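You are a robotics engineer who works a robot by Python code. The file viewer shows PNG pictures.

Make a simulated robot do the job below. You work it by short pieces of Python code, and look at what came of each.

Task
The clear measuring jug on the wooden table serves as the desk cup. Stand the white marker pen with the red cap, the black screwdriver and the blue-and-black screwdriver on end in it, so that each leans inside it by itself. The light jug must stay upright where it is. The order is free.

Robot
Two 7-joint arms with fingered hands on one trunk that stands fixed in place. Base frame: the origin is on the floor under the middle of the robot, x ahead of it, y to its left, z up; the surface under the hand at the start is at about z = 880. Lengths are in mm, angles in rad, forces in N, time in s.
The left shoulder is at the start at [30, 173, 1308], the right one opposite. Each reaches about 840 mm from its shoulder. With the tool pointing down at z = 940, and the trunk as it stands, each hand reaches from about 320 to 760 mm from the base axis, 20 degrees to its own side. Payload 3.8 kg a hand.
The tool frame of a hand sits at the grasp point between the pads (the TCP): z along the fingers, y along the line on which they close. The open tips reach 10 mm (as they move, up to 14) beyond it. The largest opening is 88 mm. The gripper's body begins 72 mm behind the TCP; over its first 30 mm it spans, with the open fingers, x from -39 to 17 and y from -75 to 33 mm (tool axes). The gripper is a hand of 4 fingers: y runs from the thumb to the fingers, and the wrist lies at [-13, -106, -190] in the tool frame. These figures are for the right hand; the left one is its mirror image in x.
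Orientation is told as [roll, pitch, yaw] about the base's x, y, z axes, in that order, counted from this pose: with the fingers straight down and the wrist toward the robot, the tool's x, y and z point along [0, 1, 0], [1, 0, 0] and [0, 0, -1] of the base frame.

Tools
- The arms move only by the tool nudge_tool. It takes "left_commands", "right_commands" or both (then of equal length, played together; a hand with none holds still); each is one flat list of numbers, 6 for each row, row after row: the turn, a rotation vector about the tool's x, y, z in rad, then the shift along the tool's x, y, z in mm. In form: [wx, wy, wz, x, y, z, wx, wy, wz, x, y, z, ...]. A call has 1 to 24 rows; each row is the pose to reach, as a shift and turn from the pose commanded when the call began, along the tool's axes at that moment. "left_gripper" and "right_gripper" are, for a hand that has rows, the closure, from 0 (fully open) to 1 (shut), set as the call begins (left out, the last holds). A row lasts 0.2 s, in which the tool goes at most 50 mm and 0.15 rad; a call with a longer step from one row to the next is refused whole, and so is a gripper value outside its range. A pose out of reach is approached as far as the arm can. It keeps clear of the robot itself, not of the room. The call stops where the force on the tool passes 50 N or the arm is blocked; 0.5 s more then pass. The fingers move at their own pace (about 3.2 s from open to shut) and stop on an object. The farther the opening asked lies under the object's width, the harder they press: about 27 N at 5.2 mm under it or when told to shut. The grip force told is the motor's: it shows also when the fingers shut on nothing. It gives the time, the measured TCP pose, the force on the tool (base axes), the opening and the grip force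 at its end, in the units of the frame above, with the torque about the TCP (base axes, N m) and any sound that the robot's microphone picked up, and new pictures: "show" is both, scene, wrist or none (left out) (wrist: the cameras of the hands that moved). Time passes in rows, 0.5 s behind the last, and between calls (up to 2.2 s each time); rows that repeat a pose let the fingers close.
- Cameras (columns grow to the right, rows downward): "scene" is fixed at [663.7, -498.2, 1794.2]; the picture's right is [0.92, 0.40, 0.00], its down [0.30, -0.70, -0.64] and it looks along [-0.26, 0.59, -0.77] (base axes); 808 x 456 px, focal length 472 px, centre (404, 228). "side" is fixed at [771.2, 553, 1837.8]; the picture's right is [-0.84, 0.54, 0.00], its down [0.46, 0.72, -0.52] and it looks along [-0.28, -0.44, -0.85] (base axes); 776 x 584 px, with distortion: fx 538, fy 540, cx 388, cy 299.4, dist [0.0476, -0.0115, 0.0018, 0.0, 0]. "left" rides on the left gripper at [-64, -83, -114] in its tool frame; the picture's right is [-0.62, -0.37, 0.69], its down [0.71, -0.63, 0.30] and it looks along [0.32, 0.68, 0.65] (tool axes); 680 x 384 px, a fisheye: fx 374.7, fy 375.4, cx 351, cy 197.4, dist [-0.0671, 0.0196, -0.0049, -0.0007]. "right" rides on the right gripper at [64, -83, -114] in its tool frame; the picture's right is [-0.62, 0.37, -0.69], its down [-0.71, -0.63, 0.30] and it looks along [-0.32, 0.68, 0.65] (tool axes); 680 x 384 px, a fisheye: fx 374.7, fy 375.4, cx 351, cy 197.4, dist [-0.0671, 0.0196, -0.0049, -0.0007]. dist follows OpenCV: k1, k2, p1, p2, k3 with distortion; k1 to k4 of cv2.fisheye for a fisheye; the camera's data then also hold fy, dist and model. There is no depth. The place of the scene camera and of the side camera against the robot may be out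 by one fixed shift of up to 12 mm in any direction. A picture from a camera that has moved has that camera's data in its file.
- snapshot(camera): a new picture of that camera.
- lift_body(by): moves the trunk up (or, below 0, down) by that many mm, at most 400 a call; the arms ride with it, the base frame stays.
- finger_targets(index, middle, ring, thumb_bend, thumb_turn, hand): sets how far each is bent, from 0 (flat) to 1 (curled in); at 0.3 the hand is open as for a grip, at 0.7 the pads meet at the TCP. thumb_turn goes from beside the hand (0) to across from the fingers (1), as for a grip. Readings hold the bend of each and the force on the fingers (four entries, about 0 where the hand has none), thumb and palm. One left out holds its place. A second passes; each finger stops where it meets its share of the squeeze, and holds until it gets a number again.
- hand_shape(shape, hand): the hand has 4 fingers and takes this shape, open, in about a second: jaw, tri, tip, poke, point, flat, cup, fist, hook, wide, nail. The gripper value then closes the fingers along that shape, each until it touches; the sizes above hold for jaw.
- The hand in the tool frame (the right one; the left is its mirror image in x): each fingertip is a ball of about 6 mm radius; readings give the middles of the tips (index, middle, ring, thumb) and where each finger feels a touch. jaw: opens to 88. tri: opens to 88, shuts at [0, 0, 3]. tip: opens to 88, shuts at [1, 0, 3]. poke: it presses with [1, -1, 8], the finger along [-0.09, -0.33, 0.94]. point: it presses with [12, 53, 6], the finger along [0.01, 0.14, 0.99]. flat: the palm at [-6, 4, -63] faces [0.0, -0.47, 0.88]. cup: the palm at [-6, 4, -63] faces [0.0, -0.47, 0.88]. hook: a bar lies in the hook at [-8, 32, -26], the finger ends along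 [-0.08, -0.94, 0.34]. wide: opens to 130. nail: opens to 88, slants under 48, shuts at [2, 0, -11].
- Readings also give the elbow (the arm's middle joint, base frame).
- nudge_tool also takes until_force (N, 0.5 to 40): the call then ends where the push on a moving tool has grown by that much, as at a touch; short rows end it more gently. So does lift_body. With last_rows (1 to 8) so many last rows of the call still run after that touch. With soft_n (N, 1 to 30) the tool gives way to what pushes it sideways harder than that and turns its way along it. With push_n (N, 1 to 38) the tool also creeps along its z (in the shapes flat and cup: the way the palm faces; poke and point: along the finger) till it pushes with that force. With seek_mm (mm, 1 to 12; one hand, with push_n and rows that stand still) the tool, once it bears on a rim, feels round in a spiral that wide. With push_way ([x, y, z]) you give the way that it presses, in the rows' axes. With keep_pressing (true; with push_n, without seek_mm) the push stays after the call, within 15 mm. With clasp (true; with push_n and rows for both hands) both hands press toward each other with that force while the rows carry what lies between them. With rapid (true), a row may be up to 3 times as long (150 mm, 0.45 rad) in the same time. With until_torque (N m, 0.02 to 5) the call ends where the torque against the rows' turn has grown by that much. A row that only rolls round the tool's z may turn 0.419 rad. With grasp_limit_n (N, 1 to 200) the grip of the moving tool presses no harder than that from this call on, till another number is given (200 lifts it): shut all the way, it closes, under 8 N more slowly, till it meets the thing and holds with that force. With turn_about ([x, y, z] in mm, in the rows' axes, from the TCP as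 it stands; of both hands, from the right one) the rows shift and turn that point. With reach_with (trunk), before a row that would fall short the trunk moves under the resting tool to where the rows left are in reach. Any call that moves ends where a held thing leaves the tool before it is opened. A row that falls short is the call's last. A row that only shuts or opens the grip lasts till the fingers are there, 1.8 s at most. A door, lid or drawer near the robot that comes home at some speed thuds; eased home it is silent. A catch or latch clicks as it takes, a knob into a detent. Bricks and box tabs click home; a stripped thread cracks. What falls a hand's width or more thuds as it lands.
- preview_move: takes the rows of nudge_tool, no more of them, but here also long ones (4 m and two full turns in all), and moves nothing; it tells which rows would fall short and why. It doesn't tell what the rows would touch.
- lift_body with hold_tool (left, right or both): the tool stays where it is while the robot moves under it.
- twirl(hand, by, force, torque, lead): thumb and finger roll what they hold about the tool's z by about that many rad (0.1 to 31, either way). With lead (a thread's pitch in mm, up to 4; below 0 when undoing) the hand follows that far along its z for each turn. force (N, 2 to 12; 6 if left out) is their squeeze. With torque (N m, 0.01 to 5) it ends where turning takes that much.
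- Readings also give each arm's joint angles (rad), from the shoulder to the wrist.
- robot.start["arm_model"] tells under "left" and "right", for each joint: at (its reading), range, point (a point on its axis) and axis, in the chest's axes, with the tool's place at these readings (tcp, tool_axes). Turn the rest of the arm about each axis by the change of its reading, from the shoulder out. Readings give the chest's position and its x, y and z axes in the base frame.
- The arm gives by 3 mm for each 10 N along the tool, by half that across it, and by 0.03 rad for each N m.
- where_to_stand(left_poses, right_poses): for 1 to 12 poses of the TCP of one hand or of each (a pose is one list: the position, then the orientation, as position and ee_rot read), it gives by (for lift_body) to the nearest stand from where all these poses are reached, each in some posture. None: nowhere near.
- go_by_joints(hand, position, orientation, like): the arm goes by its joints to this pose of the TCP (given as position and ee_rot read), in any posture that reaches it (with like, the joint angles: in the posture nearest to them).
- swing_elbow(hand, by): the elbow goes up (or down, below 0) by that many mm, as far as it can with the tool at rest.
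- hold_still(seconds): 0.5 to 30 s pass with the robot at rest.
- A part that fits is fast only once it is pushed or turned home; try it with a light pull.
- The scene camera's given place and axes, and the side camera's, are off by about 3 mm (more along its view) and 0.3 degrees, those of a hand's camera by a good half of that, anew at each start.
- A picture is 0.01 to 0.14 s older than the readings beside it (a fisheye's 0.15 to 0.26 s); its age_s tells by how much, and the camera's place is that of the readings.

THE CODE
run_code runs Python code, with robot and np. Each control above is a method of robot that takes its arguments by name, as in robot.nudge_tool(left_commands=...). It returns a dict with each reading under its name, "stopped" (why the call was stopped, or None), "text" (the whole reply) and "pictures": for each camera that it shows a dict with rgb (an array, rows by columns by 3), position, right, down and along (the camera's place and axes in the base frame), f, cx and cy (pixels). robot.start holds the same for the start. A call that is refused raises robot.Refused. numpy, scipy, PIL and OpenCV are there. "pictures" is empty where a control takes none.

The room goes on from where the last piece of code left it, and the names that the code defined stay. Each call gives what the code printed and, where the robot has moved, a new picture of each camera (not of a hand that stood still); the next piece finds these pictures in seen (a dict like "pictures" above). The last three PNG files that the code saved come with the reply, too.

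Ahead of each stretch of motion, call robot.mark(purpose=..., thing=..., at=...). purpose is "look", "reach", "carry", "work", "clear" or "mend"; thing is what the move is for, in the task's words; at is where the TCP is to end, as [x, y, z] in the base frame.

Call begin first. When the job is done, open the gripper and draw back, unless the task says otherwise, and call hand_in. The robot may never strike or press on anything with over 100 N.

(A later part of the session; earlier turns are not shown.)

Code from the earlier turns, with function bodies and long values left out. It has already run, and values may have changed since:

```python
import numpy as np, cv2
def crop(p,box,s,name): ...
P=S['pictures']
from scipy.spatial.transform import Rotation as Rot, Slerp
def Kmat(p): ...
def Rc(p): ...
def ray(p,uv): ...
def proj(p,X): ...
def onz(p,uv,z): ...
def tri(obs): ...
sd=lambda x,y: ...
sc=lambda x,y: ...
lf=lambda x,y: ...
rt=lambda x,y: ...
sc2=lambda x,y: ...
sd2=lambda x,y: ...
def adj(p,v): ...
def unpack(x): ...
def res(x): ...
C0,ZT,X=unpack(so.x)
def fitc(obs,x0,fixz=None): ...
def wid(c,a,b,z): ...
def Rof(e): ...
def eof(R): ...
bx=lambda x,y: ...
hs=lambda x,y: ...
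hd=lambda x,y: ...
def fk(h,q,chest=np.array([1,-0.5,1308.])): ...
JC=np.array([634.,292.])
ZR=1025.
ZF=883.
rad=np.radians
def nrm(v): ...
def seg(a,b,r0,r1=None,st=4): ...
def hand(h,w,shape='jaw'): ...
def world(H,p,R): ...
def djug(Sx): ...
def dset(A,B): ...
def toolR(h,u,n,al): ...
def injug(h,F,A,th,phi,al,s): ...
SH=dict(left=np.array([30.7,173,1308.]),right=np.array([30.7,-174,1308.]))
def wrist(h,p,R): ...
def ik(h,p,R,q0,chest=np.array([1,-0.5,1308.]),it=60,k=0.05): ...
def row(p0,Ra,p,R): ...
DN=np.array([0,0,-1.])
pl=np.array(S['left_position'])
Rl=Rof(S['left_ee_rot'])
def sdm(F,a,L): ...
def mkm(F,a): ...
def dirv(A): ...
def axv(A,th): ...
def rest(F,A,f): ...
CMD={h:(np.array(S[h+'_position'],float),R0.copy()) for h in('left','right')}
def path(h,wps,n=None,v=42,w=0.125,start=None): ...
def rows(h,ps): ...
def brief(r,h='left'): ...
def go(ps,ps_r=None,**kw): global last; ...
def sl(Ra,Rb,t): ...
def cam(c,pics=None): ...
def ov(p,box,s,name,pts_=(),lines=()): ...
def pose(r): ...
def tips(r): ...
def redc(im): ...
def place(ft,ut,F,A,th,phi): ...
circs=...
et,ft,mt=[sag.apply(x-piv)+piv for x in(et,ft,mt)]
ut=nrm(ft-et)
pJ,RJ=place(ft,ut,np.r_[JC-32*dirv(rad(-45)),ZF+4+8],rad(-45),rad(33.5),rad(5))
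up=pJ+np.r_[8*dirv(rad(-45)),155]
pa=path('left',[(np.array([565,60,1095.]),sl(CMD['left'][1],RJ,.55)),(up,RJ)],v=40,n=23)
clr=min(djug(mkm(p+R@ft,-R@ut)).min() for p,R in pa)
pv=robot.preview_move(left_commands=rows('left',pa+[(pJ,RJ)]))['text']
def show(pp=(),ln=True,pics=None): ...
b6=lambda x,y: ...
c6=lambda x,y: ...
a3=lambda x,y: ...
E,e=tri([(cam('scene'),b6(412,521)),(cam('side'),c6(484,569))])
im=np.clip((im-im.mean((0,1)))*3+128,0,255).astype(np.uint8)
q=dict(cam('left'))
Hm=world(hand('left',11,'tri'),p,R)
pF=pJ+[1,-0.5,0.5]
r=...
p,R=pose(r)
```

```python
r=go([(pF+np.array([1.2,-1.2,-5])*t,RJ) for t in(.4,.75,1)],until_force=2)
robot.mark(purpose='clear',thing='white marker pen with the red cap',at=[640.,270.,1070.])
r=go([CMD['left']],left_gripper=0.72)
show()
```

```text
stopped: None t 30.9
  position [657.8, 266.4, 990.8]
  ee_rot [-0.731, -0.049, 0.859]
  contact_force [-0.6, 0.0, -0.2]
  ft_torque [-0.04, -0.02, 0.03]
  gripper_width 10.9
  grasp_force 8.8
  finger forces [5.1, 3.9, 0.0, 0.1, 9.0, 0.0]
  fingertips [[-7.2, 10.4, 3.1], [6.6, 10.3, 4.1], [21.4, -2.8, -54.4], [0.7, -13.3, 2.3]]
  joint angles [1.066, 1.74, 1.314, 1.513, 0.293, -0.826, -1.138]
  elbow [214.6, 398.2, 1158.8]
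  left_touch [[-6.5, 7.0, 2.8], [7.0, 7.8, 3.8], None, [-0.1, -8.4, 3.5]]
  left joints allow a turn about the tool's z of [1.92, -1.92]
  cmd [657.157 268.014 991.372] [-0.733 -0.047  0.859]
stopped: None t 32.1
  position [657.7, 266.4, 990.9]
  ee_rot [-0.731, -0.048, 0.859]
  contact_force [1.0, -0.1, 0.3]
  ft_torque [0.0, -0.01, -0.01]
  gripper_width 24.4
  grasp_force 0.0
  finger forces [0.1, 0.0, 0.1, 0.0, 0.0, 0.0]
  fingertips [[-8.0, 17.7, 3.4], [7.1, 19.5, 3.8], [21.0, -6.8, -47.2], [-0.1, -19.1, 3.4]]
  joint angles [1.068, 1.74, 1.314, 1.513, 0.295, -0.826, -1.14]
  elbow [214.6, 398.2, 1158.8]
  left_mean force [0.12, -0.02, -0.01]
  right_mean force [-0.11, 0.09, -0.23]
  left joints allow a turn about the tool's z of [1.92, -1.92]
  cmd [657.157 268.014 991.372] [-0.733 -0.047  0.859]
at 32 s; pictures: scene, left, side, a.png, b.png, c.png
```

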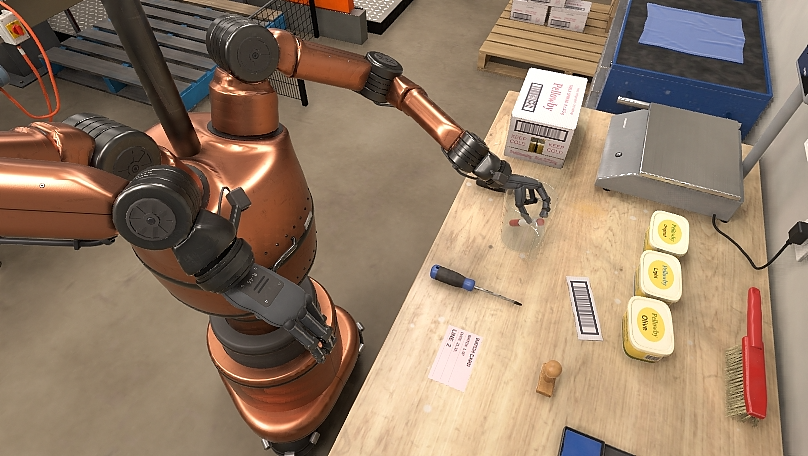

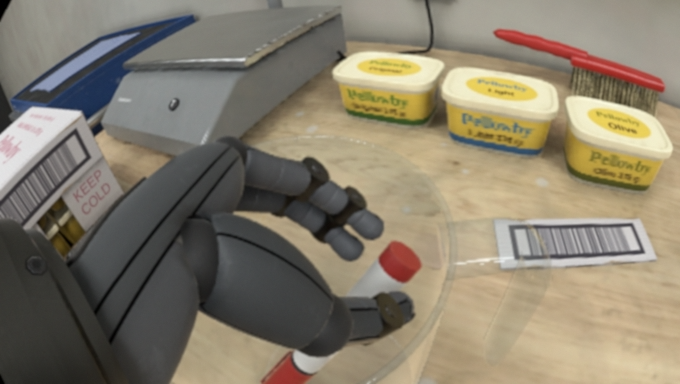

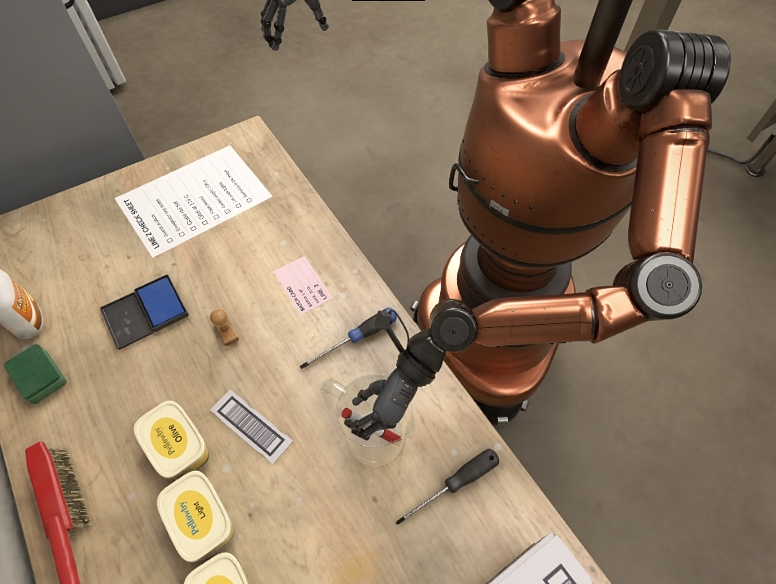

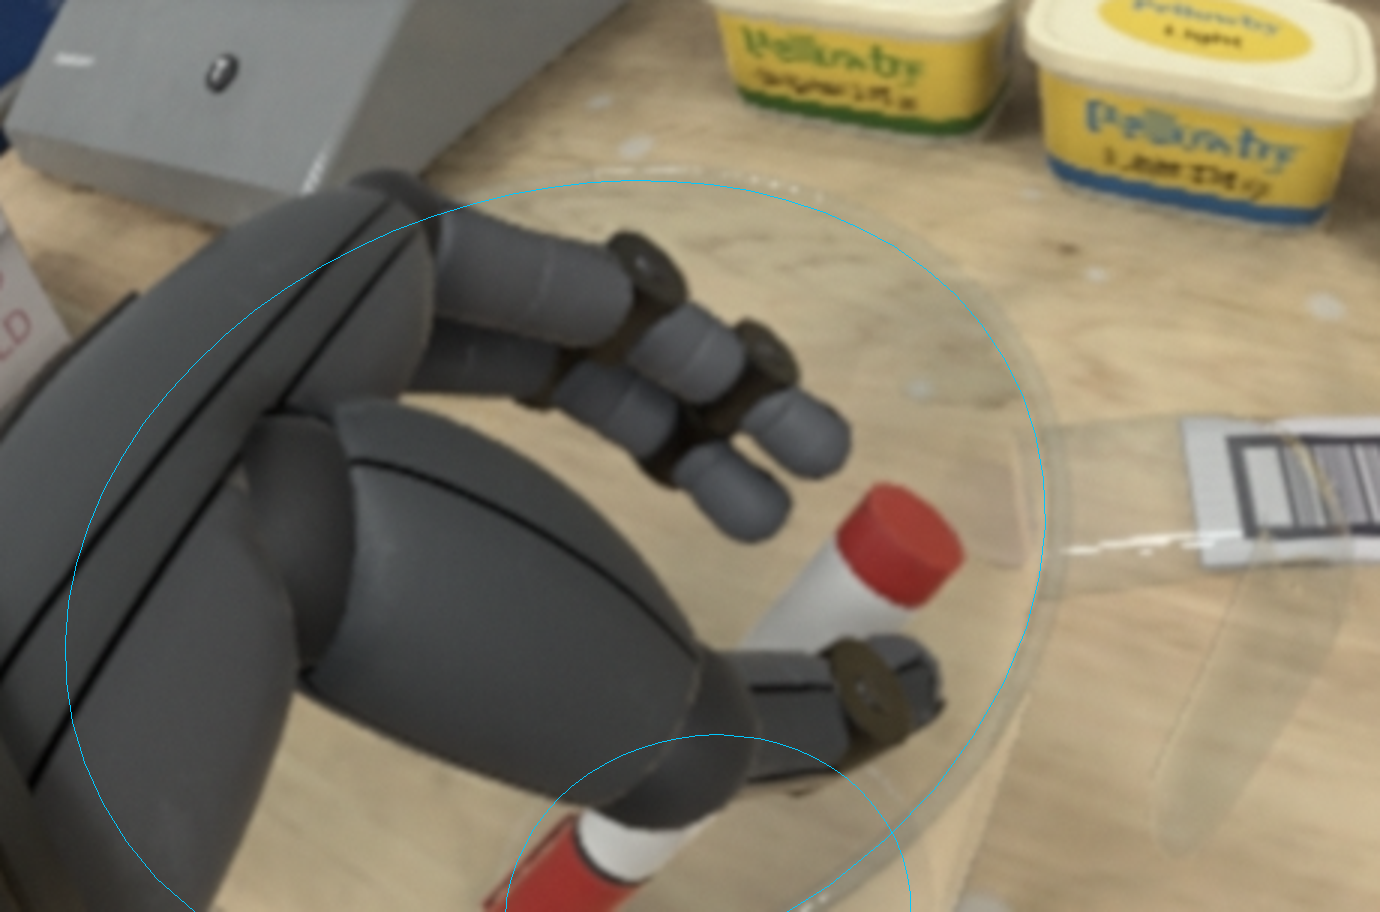

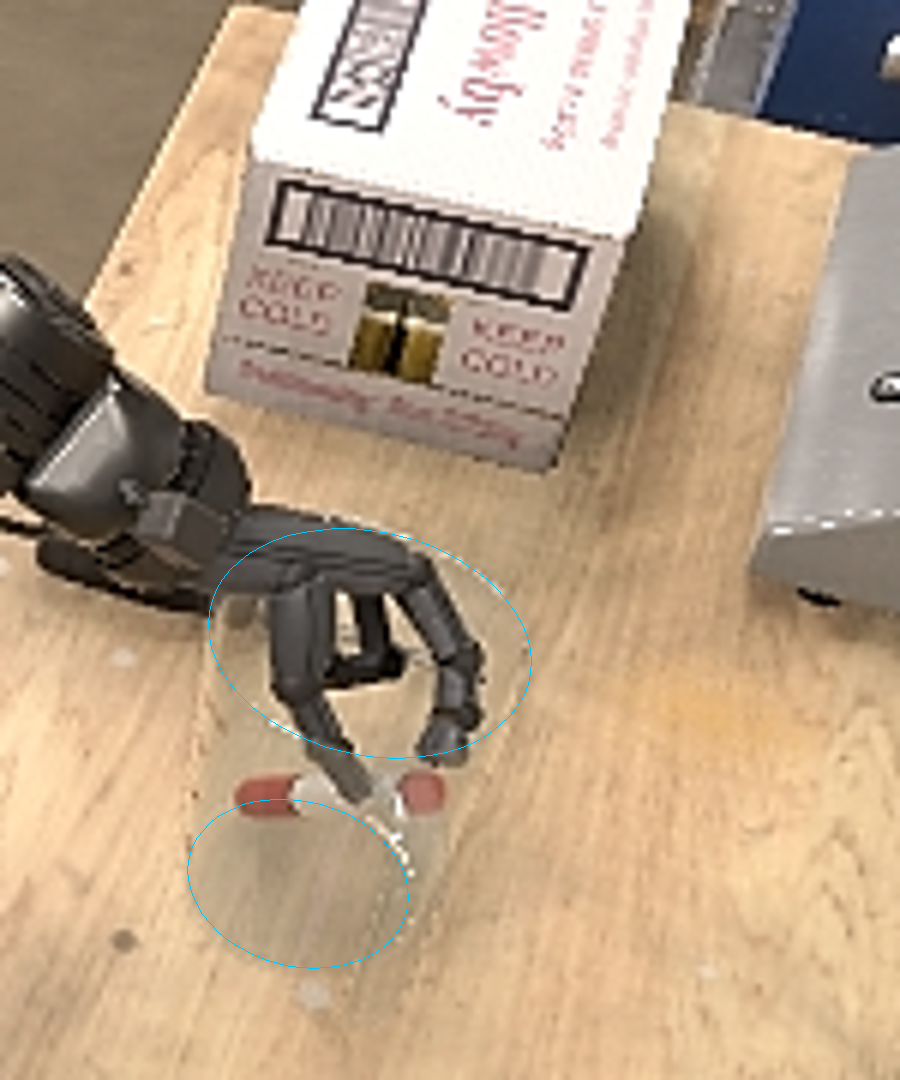

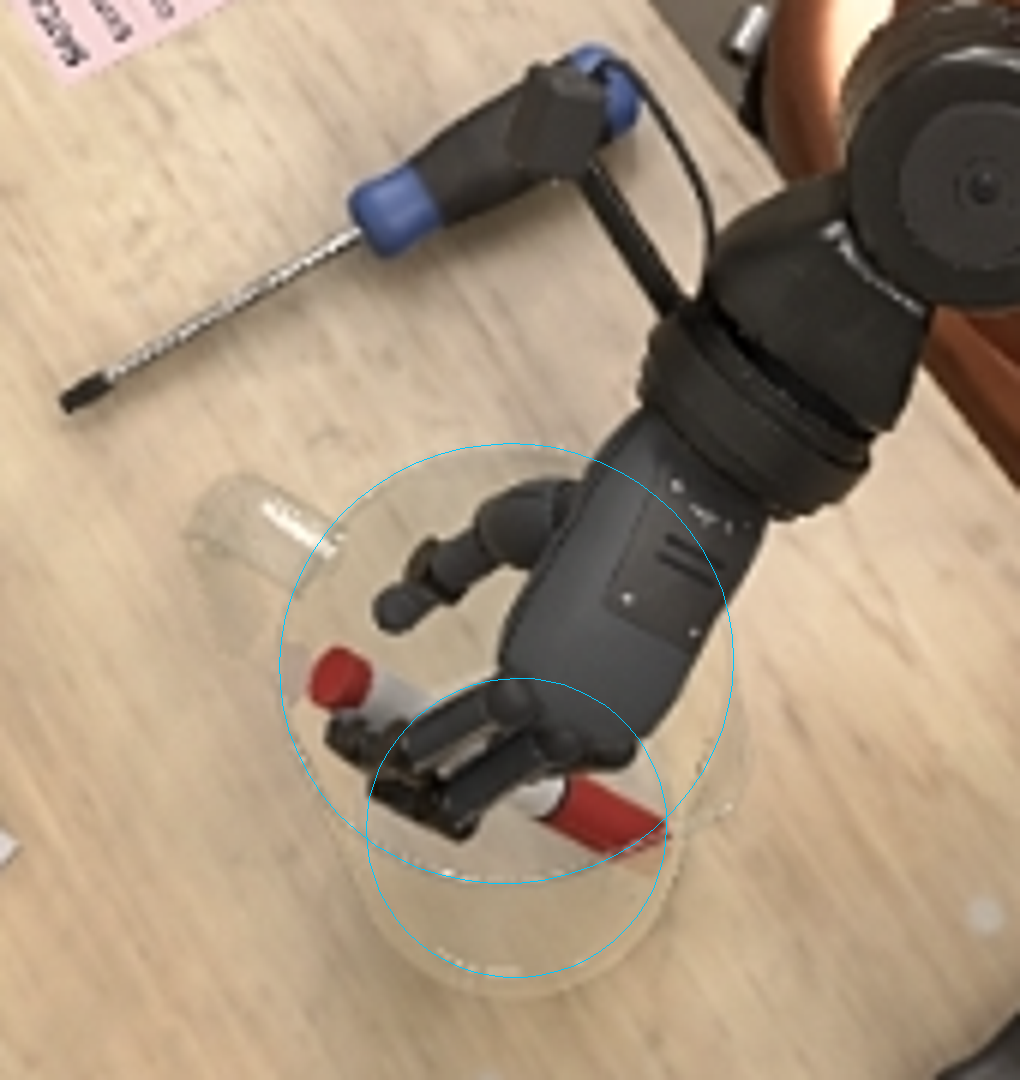

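```python
def dbox(Sx,lo=np.array([508,572,880.]),hi=np.array([684,835,1021.])): return np.linalg.norm(np.maximum(0,np.maximum(lo-Sx[:,:3],Sx[:,:3]-hi)),axis=1)-Sx[:,3]
bB=np.array([476.9,432.6,896.7]);tB=X['blacktip'];uB=nrm(tB-bB)
RB_=Rot.from_rotvec(uB*rad(6)).as_matrix()@toolR('left',uB,DN,rad(10))
gB=bB+uB*27-0.8*RB_[:,2]
print(gB,np.array([[-7.4,31,3.3],[7,31,3.3],[.3,-31,2.5]])@RB_.T+gB,dbox(world(hand('left',50,'tri'),gB,RB_)).min())
p0=CMD['left'][0];out=np.array([636,283,1065.])
p1=path('left',[(p0+[-3,3,25],RJ),(out,RJ)],n=5)
p2=path('left',[(np.array([545,385,1045.]),sl(RJ,RB_,.6)),(gB+[0,0,42],RB_)],start=(out,RJ))
H1=hand('left',25,'tri');H2=hand('left',52,'tri')
c1=[round(djug(world(H1,*x)).min()) for x in p1];c2=[round(djug(world(H2,*x)).min()) for x in p2];c3=min(dbox(world(H2,*x)).min() for x in p2)
pv=robot.preview_move(left_commands=rows('left',p1[-1:]+p2+[(gB,RB_)]))['text'];print(c1,c2,c3,pv)
if pv.startswith('every row') and min(c2)>15 and c3>15:
    robot.mark(purpose='clear',thing='white marker pen with the red cap',at=[float(x) for x in out])
    r=go(p1)
    if not r['stopped']:
        robot.mark(purpose='reach',thing='black screwdriver',at=[float(x) for x in gB])
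        r=go(p2,left_gripper=0.42)
        show()
```

```text
[503.761 432.38  895.958] [[496.463 402.061 888.601]
 [510.761 401.727 890.279]
 [504.697 463.458 896.759]] 35.407449548689954
Traceback (most recent call last):
  File "code28", line 12, in <module>
    pv=robot.preview_move(left_commands=rows('left',p1[-1:]+p2+[(gB,RB_)]))['text'];print(c1,c2,c3,pv)
       ~~~~~~~~~~~~~~~~~~^^^^^^^^^^^^^^^^^^^^^^^^^^^^^^^^^^^^^^^^^^^^^^^^^^
Refused: commands must be a list of 6 to 144 entries
at 32 s; pictures: none, as the robot has not moved
```

```python
def prev(ps):
    idx=sorted(set(np.linspace(0,len(ps)-1,min(24,len(ps))).round().astype(int)))
    t=robot.preview_move(left_commands=rows('left',[ps[i] for i in idx]))['text'];print(t);return t.startswith('every row')
RB_=Rot.from_rotvec(uB*rad(3)).as_matrix()@toolR('left',uB,DN,rad(8))
gB=bB+uB*27-0.3*RB_[:,2]
print(gB,np.array([[-7.4,31,3.3],[7,31,3.3],[.3,-31,2.5]])@RB_.T+gB,dbox(world(hand('left',50,'tri'),gB,RB_)).min())
p2=path('left',[(np.array([545,385,1045.]),sl(RJ,RB_,.65)),(gB+[0,0,42],RB_)],start=(out,RJ),w=.14)
c1=[round(djug(world(H1,*x)).min()) for x in p1];c2=[round(djug(world(H2,*x)).min()) for x in p2];c3=min(dbox(world(H2,*x)).min() for x in p2)
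print(len(p2),c1,c2,c3)
if prev(p1+p2+[(gB,RB_)]) and min(c2)>15 and c3>15 and len(p2)<=24:
    robot.mark(purpose='clear',thing='white marker pen with the red cap',at=[float(x) for x in out])
    r=go(p1)
    if not r['stopped']:
        robot.mark(purpose='reach',thing='black screwdriver',at=[float(x) for x in gB])
        r=go(p2,left_gripper=0.42)
        show([bB,tB,X['blackhole'],X['blackneck']])
```

```text
[503.831 432.447 895.466] [[496.481 401.751 889.951]
 [510.831 401.573 891.14 ]
 [504.588 463.528 894.623]] 24.85508581640285
20 [9, 13, 23, 35, 40] [34, 34, 30, 24, 21, 23, 30, 29, 28, 29, 31, 34, 40, 45, 50, 58, 68, 81, 86, 89] 58.971972504608885
left hand would fall short: row 24 (row 24: the arm is stretched; short by 11.0 mm and 0.0 rad; the last pose is in reach with the trunk moved by -50.0 mm; with reach_with the robot looks for a place from which the rows are in reach)
left fingertips at the last pose, as now bent (base frame): [[497.0, 414.0, 891.0], [512.0, 413.0, 891.0], [522.0, 435.0, 944.0], [505.0, 451.0, 894.0]]
at 32 s; pictures: scene, side
```

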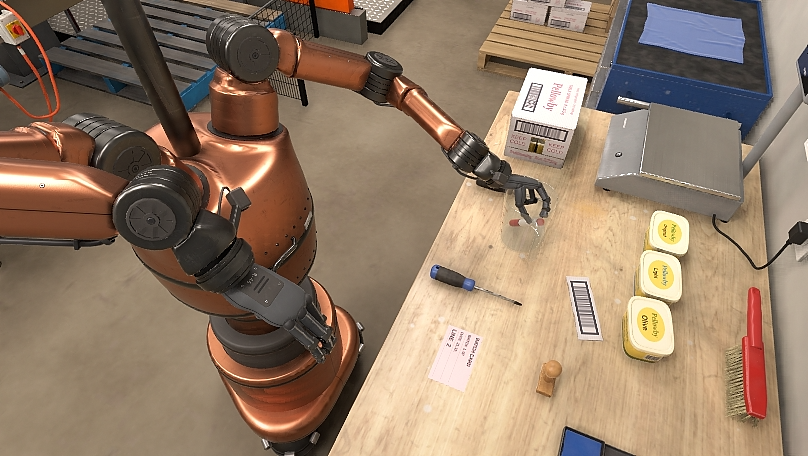

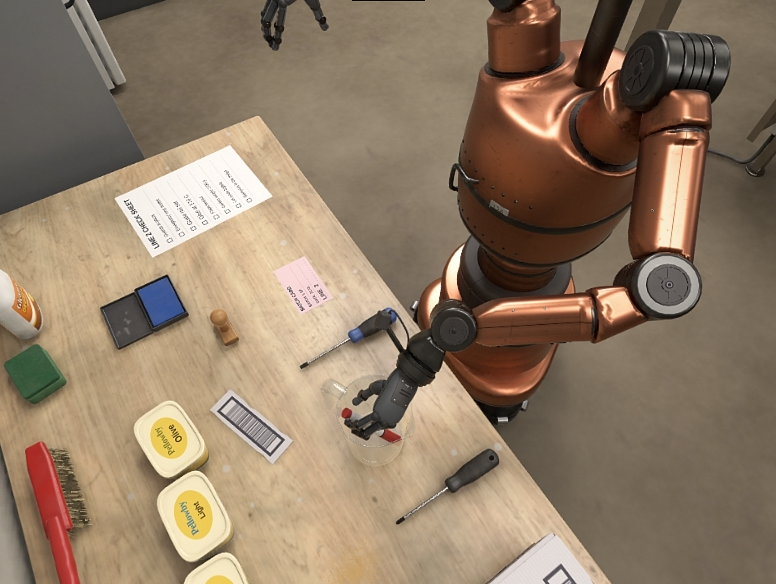

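```python
RB_=Rot.from_rotvec(uB*rad(4)).as_matrix()@toolR('left',uB,DN,rad(20))
gB=bB+uB*27-0.8*RB_[:,2]
print(gB,np.array([[-7.4,31,3.3],[7,31,3.3],[.3,-31,2.5]])@RB_.T+gB,dbox(world(hand('left',50,'tri'),gB,RB_)).min(),np.linalg.norm(wrist('left',gB,RB_)-SH['left']))
p2=path('left',[(np.array([545,385,1045.]),sl(RJ,RB_,.65)),(gB+[0,0,42],RB_)],start=(out,RJ),w=.14)
c1=[round(djug(world(H1,*x)).min()) for x in p1];c2=[round(djug(world(H2,*x)).min()) for x in p2];c3=min(dbox(world(H2,*x)).min() for x in p2)
print(len(p2),c1,c2,c3)
if prev(p1+p2+[(gB,RB_)]) and min(c2)>15 and c3>15 and len(p2)<=24:
    robot.mark(purpose='clear',thing='white marker pen with the red cap',at=[float(x) for x in out])
    r=go(p1)
    if not r['stopped']:
        robot.mark(purpose='reach',thing='black screwdriver',at=[float(x) for x in gB])
        r=go(p2,left_gripper=0.44)
        show([bB,tB,X['blackhole'],X['blackneck']])
```

```text
[503.625 432.411 895.932] [[497.212 401.912 888.494]
 [510.999 401.498 892.632]
 [504.915 463.486 895.789]] 35.886721891782784 598.8925297839644
21 [9, 13, 23, 35, 40] [34, 34, 30, 24, 20, 20, 25, 32, 31, 32, 32, 33, 37, 43, 48, 53, 62, 74, 87, 96, 99] 65.24242983731263
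every row is in reach
left fingertips at the last pose, as now bent (base frame): [[497.0, 414.0, 890.0], [512.0, 413.0, 893.0], [511.0, 434.0, 948.0], [505.0, 451.0, 895.0]]
stopped: None t 33.5
  position [636.5, 283.6, 1064.3]
  ee_rot [-0.731, -0.048, 0.861]
  contact_force [0.8, 0.2, -0.5]
  ft_torque [0.0, -0.04, -0.04]
  gripper_width 24.4
  grasp_force 0.1
  finger forces [0.0, 0.0, 0.0, 0.1, 0.0, 0.0]
  fingertips [[-8.0, 17.7, 3.4], [7.1, 19.5, 3.8], [21.0, -6.8, -47.2], [-0.1, -19.1, 3.4]]
  joint angles [1.14, 1.607, 1.388, 1.714, 0.438, -0.948, -1.182]
  elbow [195.1, 427.0, 1198.0]
  left joints allow a turn about the tool's z of [2.443, -2.269]
  cmd [ 636.  283. 1065.] [-0.733 -0.047  0.859]
stopped: None t 38.1
  position [504.4, 430.1, 938.1]
  ee_rot [0.286, 0.07, -1.581]
  contact_force [-1.1, -0.1, -0.5]
  ft_torque [0.01, -0.02, 0.01]
  gripper_width 47.5
  grasp_force 0.0
  finger forces [0.0, 0.0, 0.0, 0.0, 0.0, 0.1]
  fingertips [[-7.4, 30.0, 3.5], [6.6, 30.9, 4.5], [21.0, -6.8, -47.2], [0.2, -30.8, 2.1]]
  joint angles [0.899, 1.239, 0.389, 0.929, -0.042, 1.007, -2.47]
  elbow [234.7, 422.7, 1297.0]
  left joints allow a turn about the tool's z of [1.222, -6.283]
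  cmd [503.625 432.411 937.932] [ 0.292  0.07  -1.58 ]
at 38 s; pictures: scene, left, side, a.png, b.png, c.png
```

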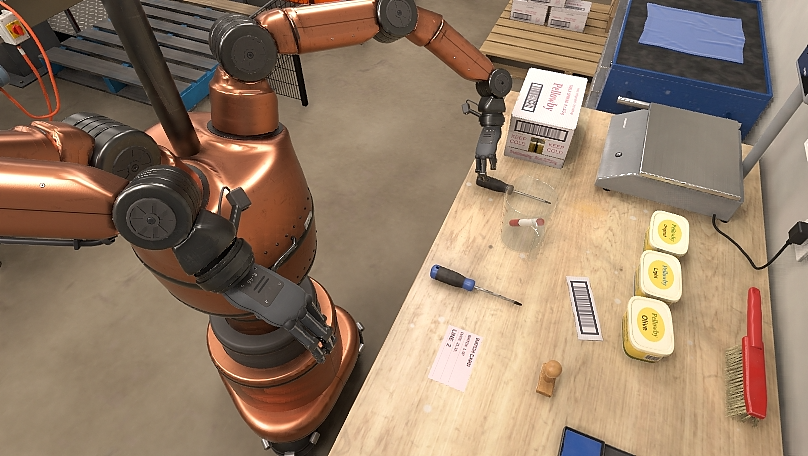

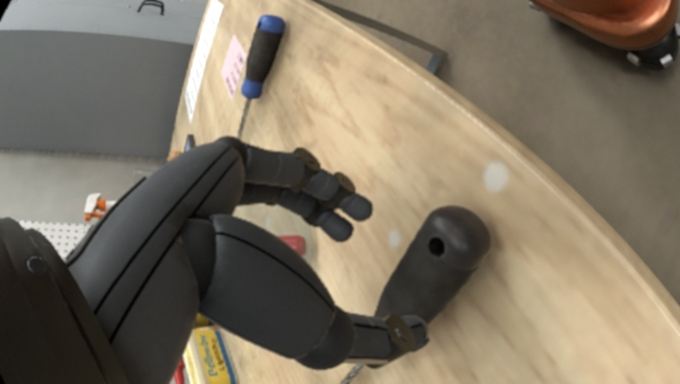

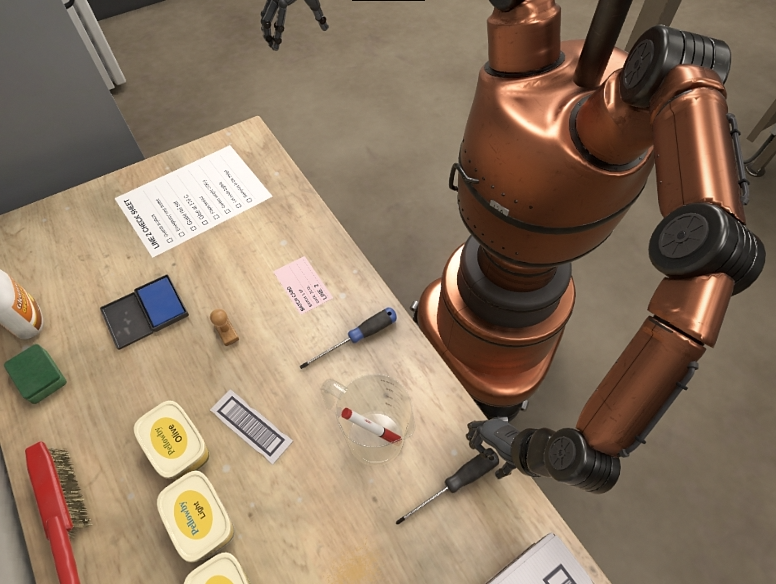

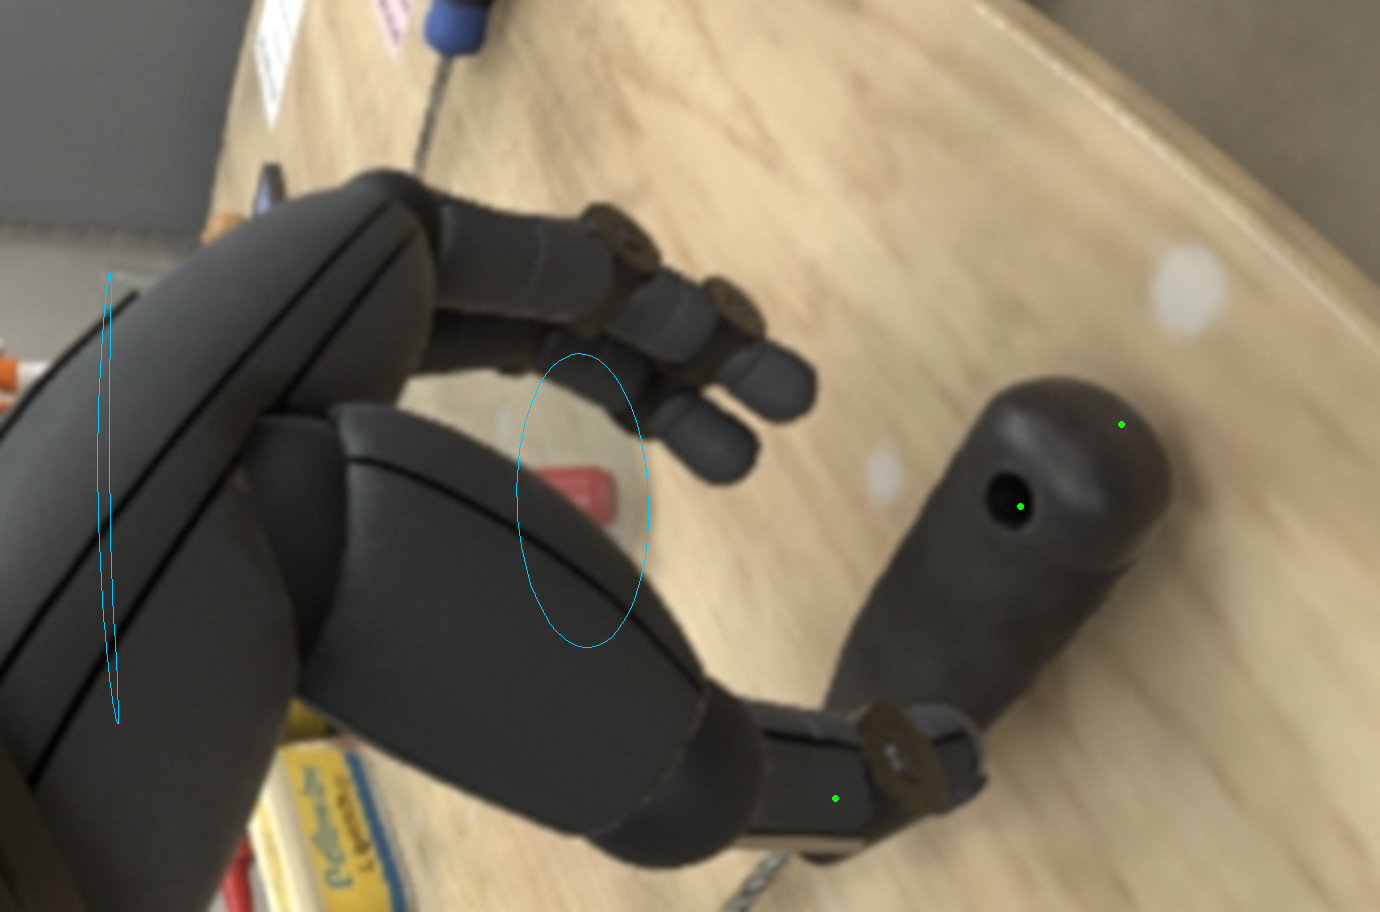

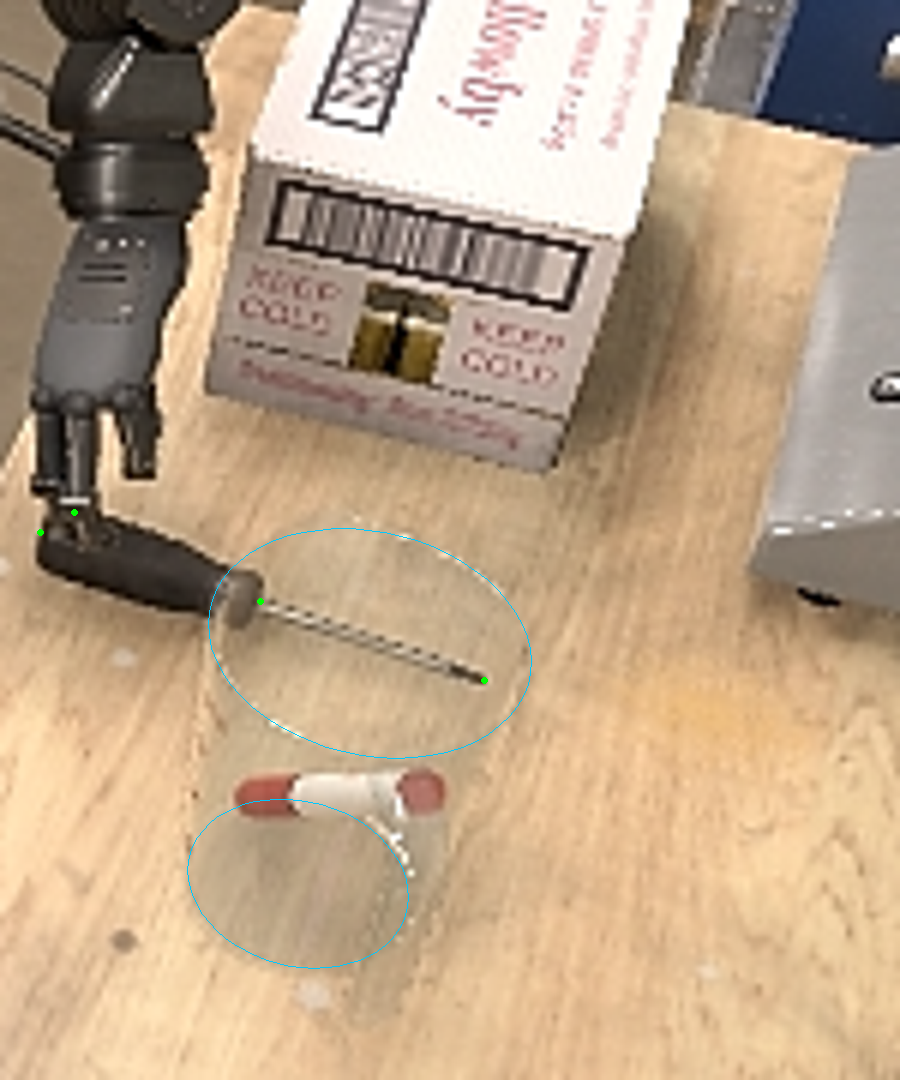

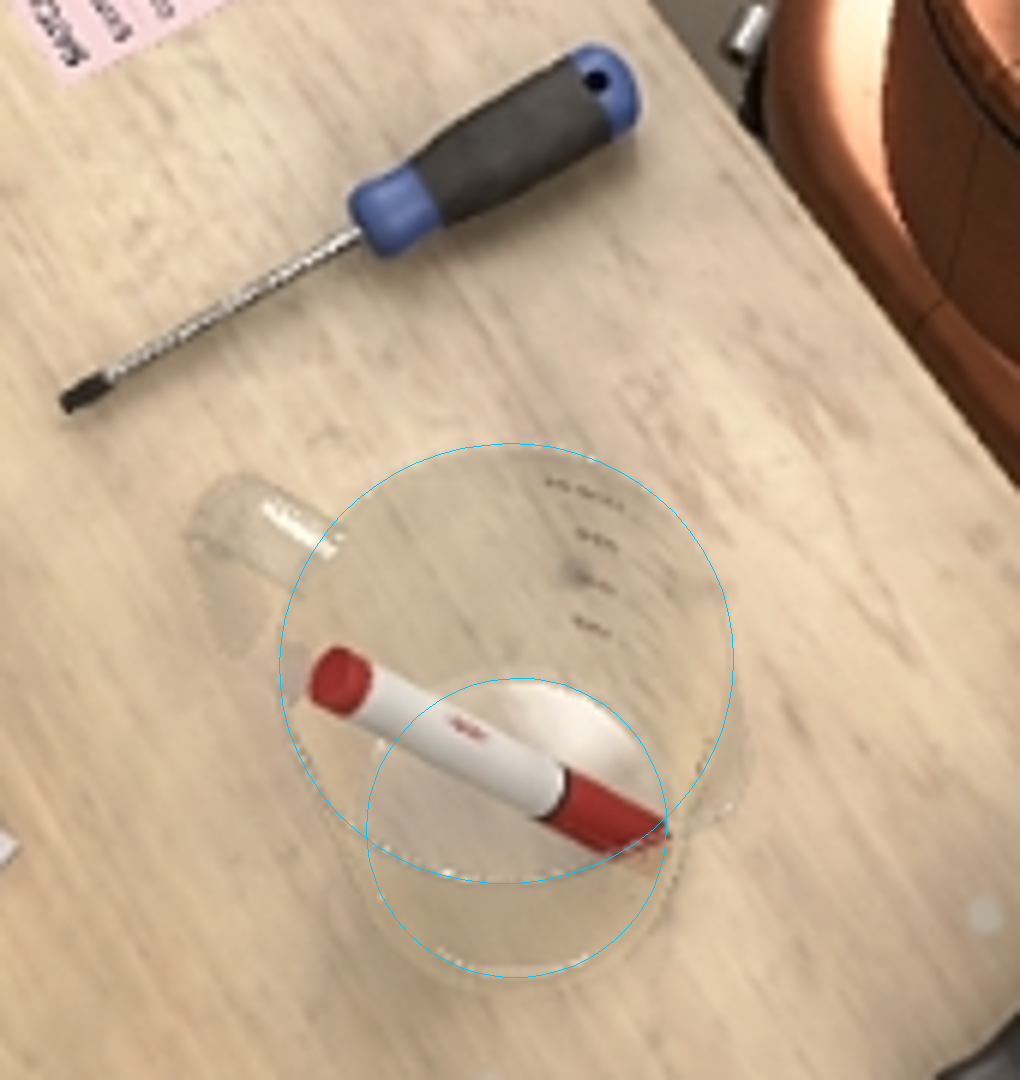

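```python
mtop,e=tri([(cam('scene'),b6(428,791)),(cam('side'),c6(331,677))]);mmid,e2=tri([(cam('scene'),b6(308,794)),(cam('side'),c6(547,790))])
am=nrm(mtop-mmid);mfoot=mtop-am*136;print(mtop,e,mmid,e2,mfoot,np.degrees(np.arccos(am[2])),np.degrees(np.arctan2(am[1],am[0])))
gB=np.array([504.,433.,896.3])
r=go(path('left',[(gB+[0,0,10],RB_)],n=4)+[(gB+[0,0,z],RB_) for z in(5,2,0)],until_force=6);print(tips(r))
r=go([CMD['left']],left_gripper=1.0,grasp_limit_n=22);print(tips(r))
```

```text
[671.383 259.959 989.05 ] [0.0, 0.0] [627.897 300.235 924.762] [0.0, 0.0] [603.748 322.601 889.062] 42.67541781516071 -42.80538243383502
stopped: None t 40.4
  position [504.6, 432.5, 895.8]
  ee_rot [0.286, 0.07, -1.579]
  contact_force [-0.1, 0.6, -0.5]
  ft_torque [-0.02, 0.0, 0.03]
  gripper_width 47.5
  grasp_force 0.0
  finger forces [0.0, 0.0, 0.0, 0.2, 0.0, 0.0]
  fingertips [[-7.4, 30.0, 3.5], [6.6, 30.9, 4.5], [21.0, -6.8, -47.2], [0.2, -30.8, 2.1]]
  joint angles [0.89, 1.372, 0.384, 0.771, -0.052, 1.035, -2.505]
  elbow [243.7, 412.9, 1256.0]
  left joints allow a turn about the tool's z of [0.873, -6.283]
  cmd [504.  433.  896.3] [ 0.292  0.07  -1.58 ]
[[498.246 403.005 888.27 ]
 [511.95  401.786 891.19 ]
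 [511.457 435.646 947.357]
 [505.637 463.354 896.001]]
stopped: None t 42.1
  position [504.5, 432.2, 895.8]
  ee_rot [0.286, 0.068, -1.579]
  contact_force [-0.7, 0.3, -0.3]
  ft_torque [0.02, 0.0, 0.04]
  gripper_width 24.2
  grasp_force 17.4
  finger forces [7.3, 8.9, 0.0, 0.0, 14.8, 0.0]
  fingertips [[-7.0, 15.4, 3.4], [7.6, 19.1, 3.1], [21.1, -6.3, -49.9], [0.3, -20.2, 1.8]]
  joint angles [0.89, 1.372, 0.384, 0.771, -0.052, 1.035, -2.506]
  elbow [243.7, 412.9, 1256.0]
  left_mean force [0.09, -0.26, 0.18]
  left_touch [[-6.2, 13.3, 3.4], [6.8, 16.1, 3.5], None, [-0.2, -16.5, 2.2]]
  right_mean force [0.05, 0.05, 0.18]
  left joints allow a turn about the tool's z of [0.873, -6.283]
  cmd [504.  433.  896.3] [ 0.292  0.07  -1.58 ]
[[498.621 417.239 889.529]
 [512.51  413.134 893.674]
 [510.687 434.777 949.929]
 [505.462 452.458 895.534]]
at 42 s; pictures: scene, left, side
```

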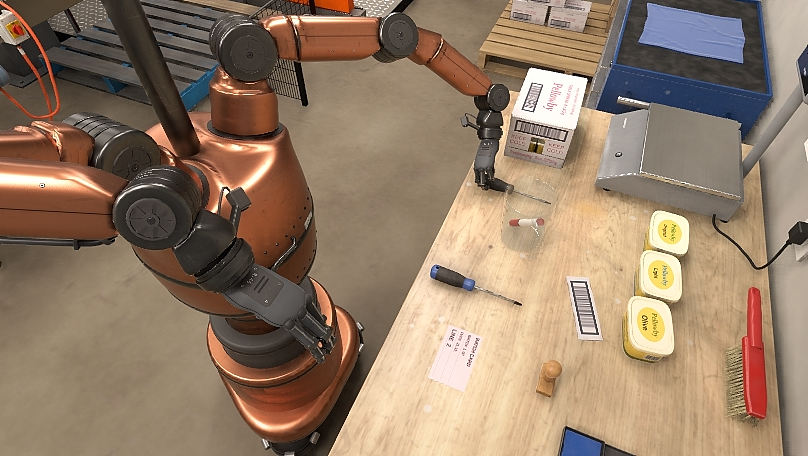

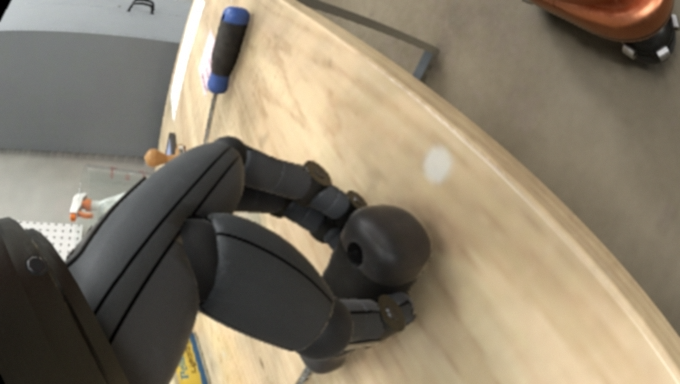

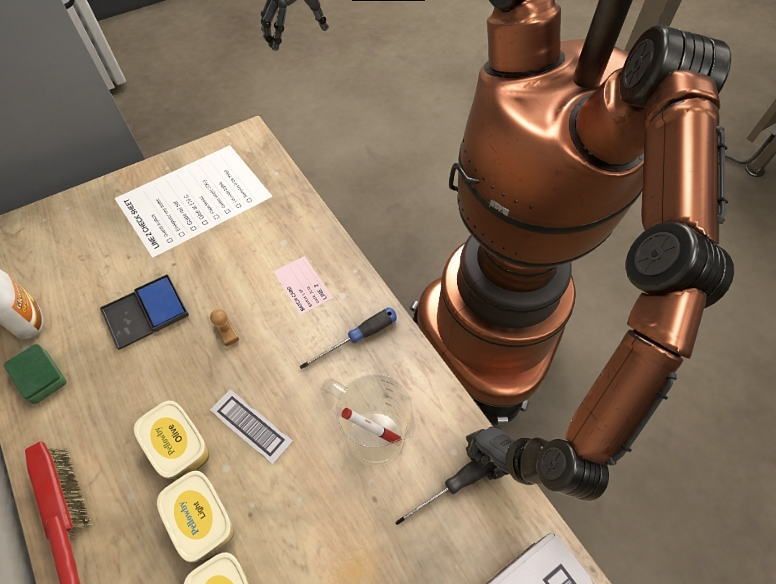

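```python
robot.mark(purpose='carry',thing='black screwdriver',at=[625.,250.,1040.])
pgB,RgB=pose(last)
r=go([(gB+d,RB_) for d in np.array([[0,0,4],[0,0,13],[0,0,25],[0,0,35],[0,0,40]])])
pics={c:robot.snapshot(camera=c)['pictures'][c] for c in('left','scene','side')}
p,R=pose(r);pp=[p+R@RgB.T@(x-pgB) for x in(bB,tB,X['blackneck'])]
ov(cam('left',pics),(240,150,480,384),4,'a.png',pp)
ov(cam('scene',pics),(460,130,580,230),8,'b.png',pp)
ov(cam('side',pics),(380,400,540,540),6,'c.png',pp)
```

```text
stopped: None t 43.6
  position [505.2, 432.5, 937.5]
  ee_rot [0.284, 0.071, -1.579]
  contact_force [-0.3, 0.5, -1.2]
  ft_torque [0.02, 0.05, 0.02]
  gripper_width 22.1
  grasp_force 22.0
  finger forces [11.2, 9.9, 0.0, 0.0, 20.0, 0.0]
  fingertips [[-7.0, 15.4, 3.4], [8.2, 18.9, 4.4], [20.9, -3.6, -54.7], [0.3, -20.2, 1.8]]
  joint angles [0.899, 1.246, 0.391, 0.915, -0.045, 1.014, -2.466]
  elbow [239.5, 421.5, 1295.0]
  left_touch [[-7.3, 14.6, 3.1], [7.7, 15.8, 4.9], None, [-0.1, -15.6, 1.6]]
  left joints allow a turn about the tool's z of [1.222, -6.283]
  cmd [504.  433.  936.3] [ 0.292  0.07  -1.58 ]
at 44 s; pictures: scene, left, side, a.png, b.png, c.png
```

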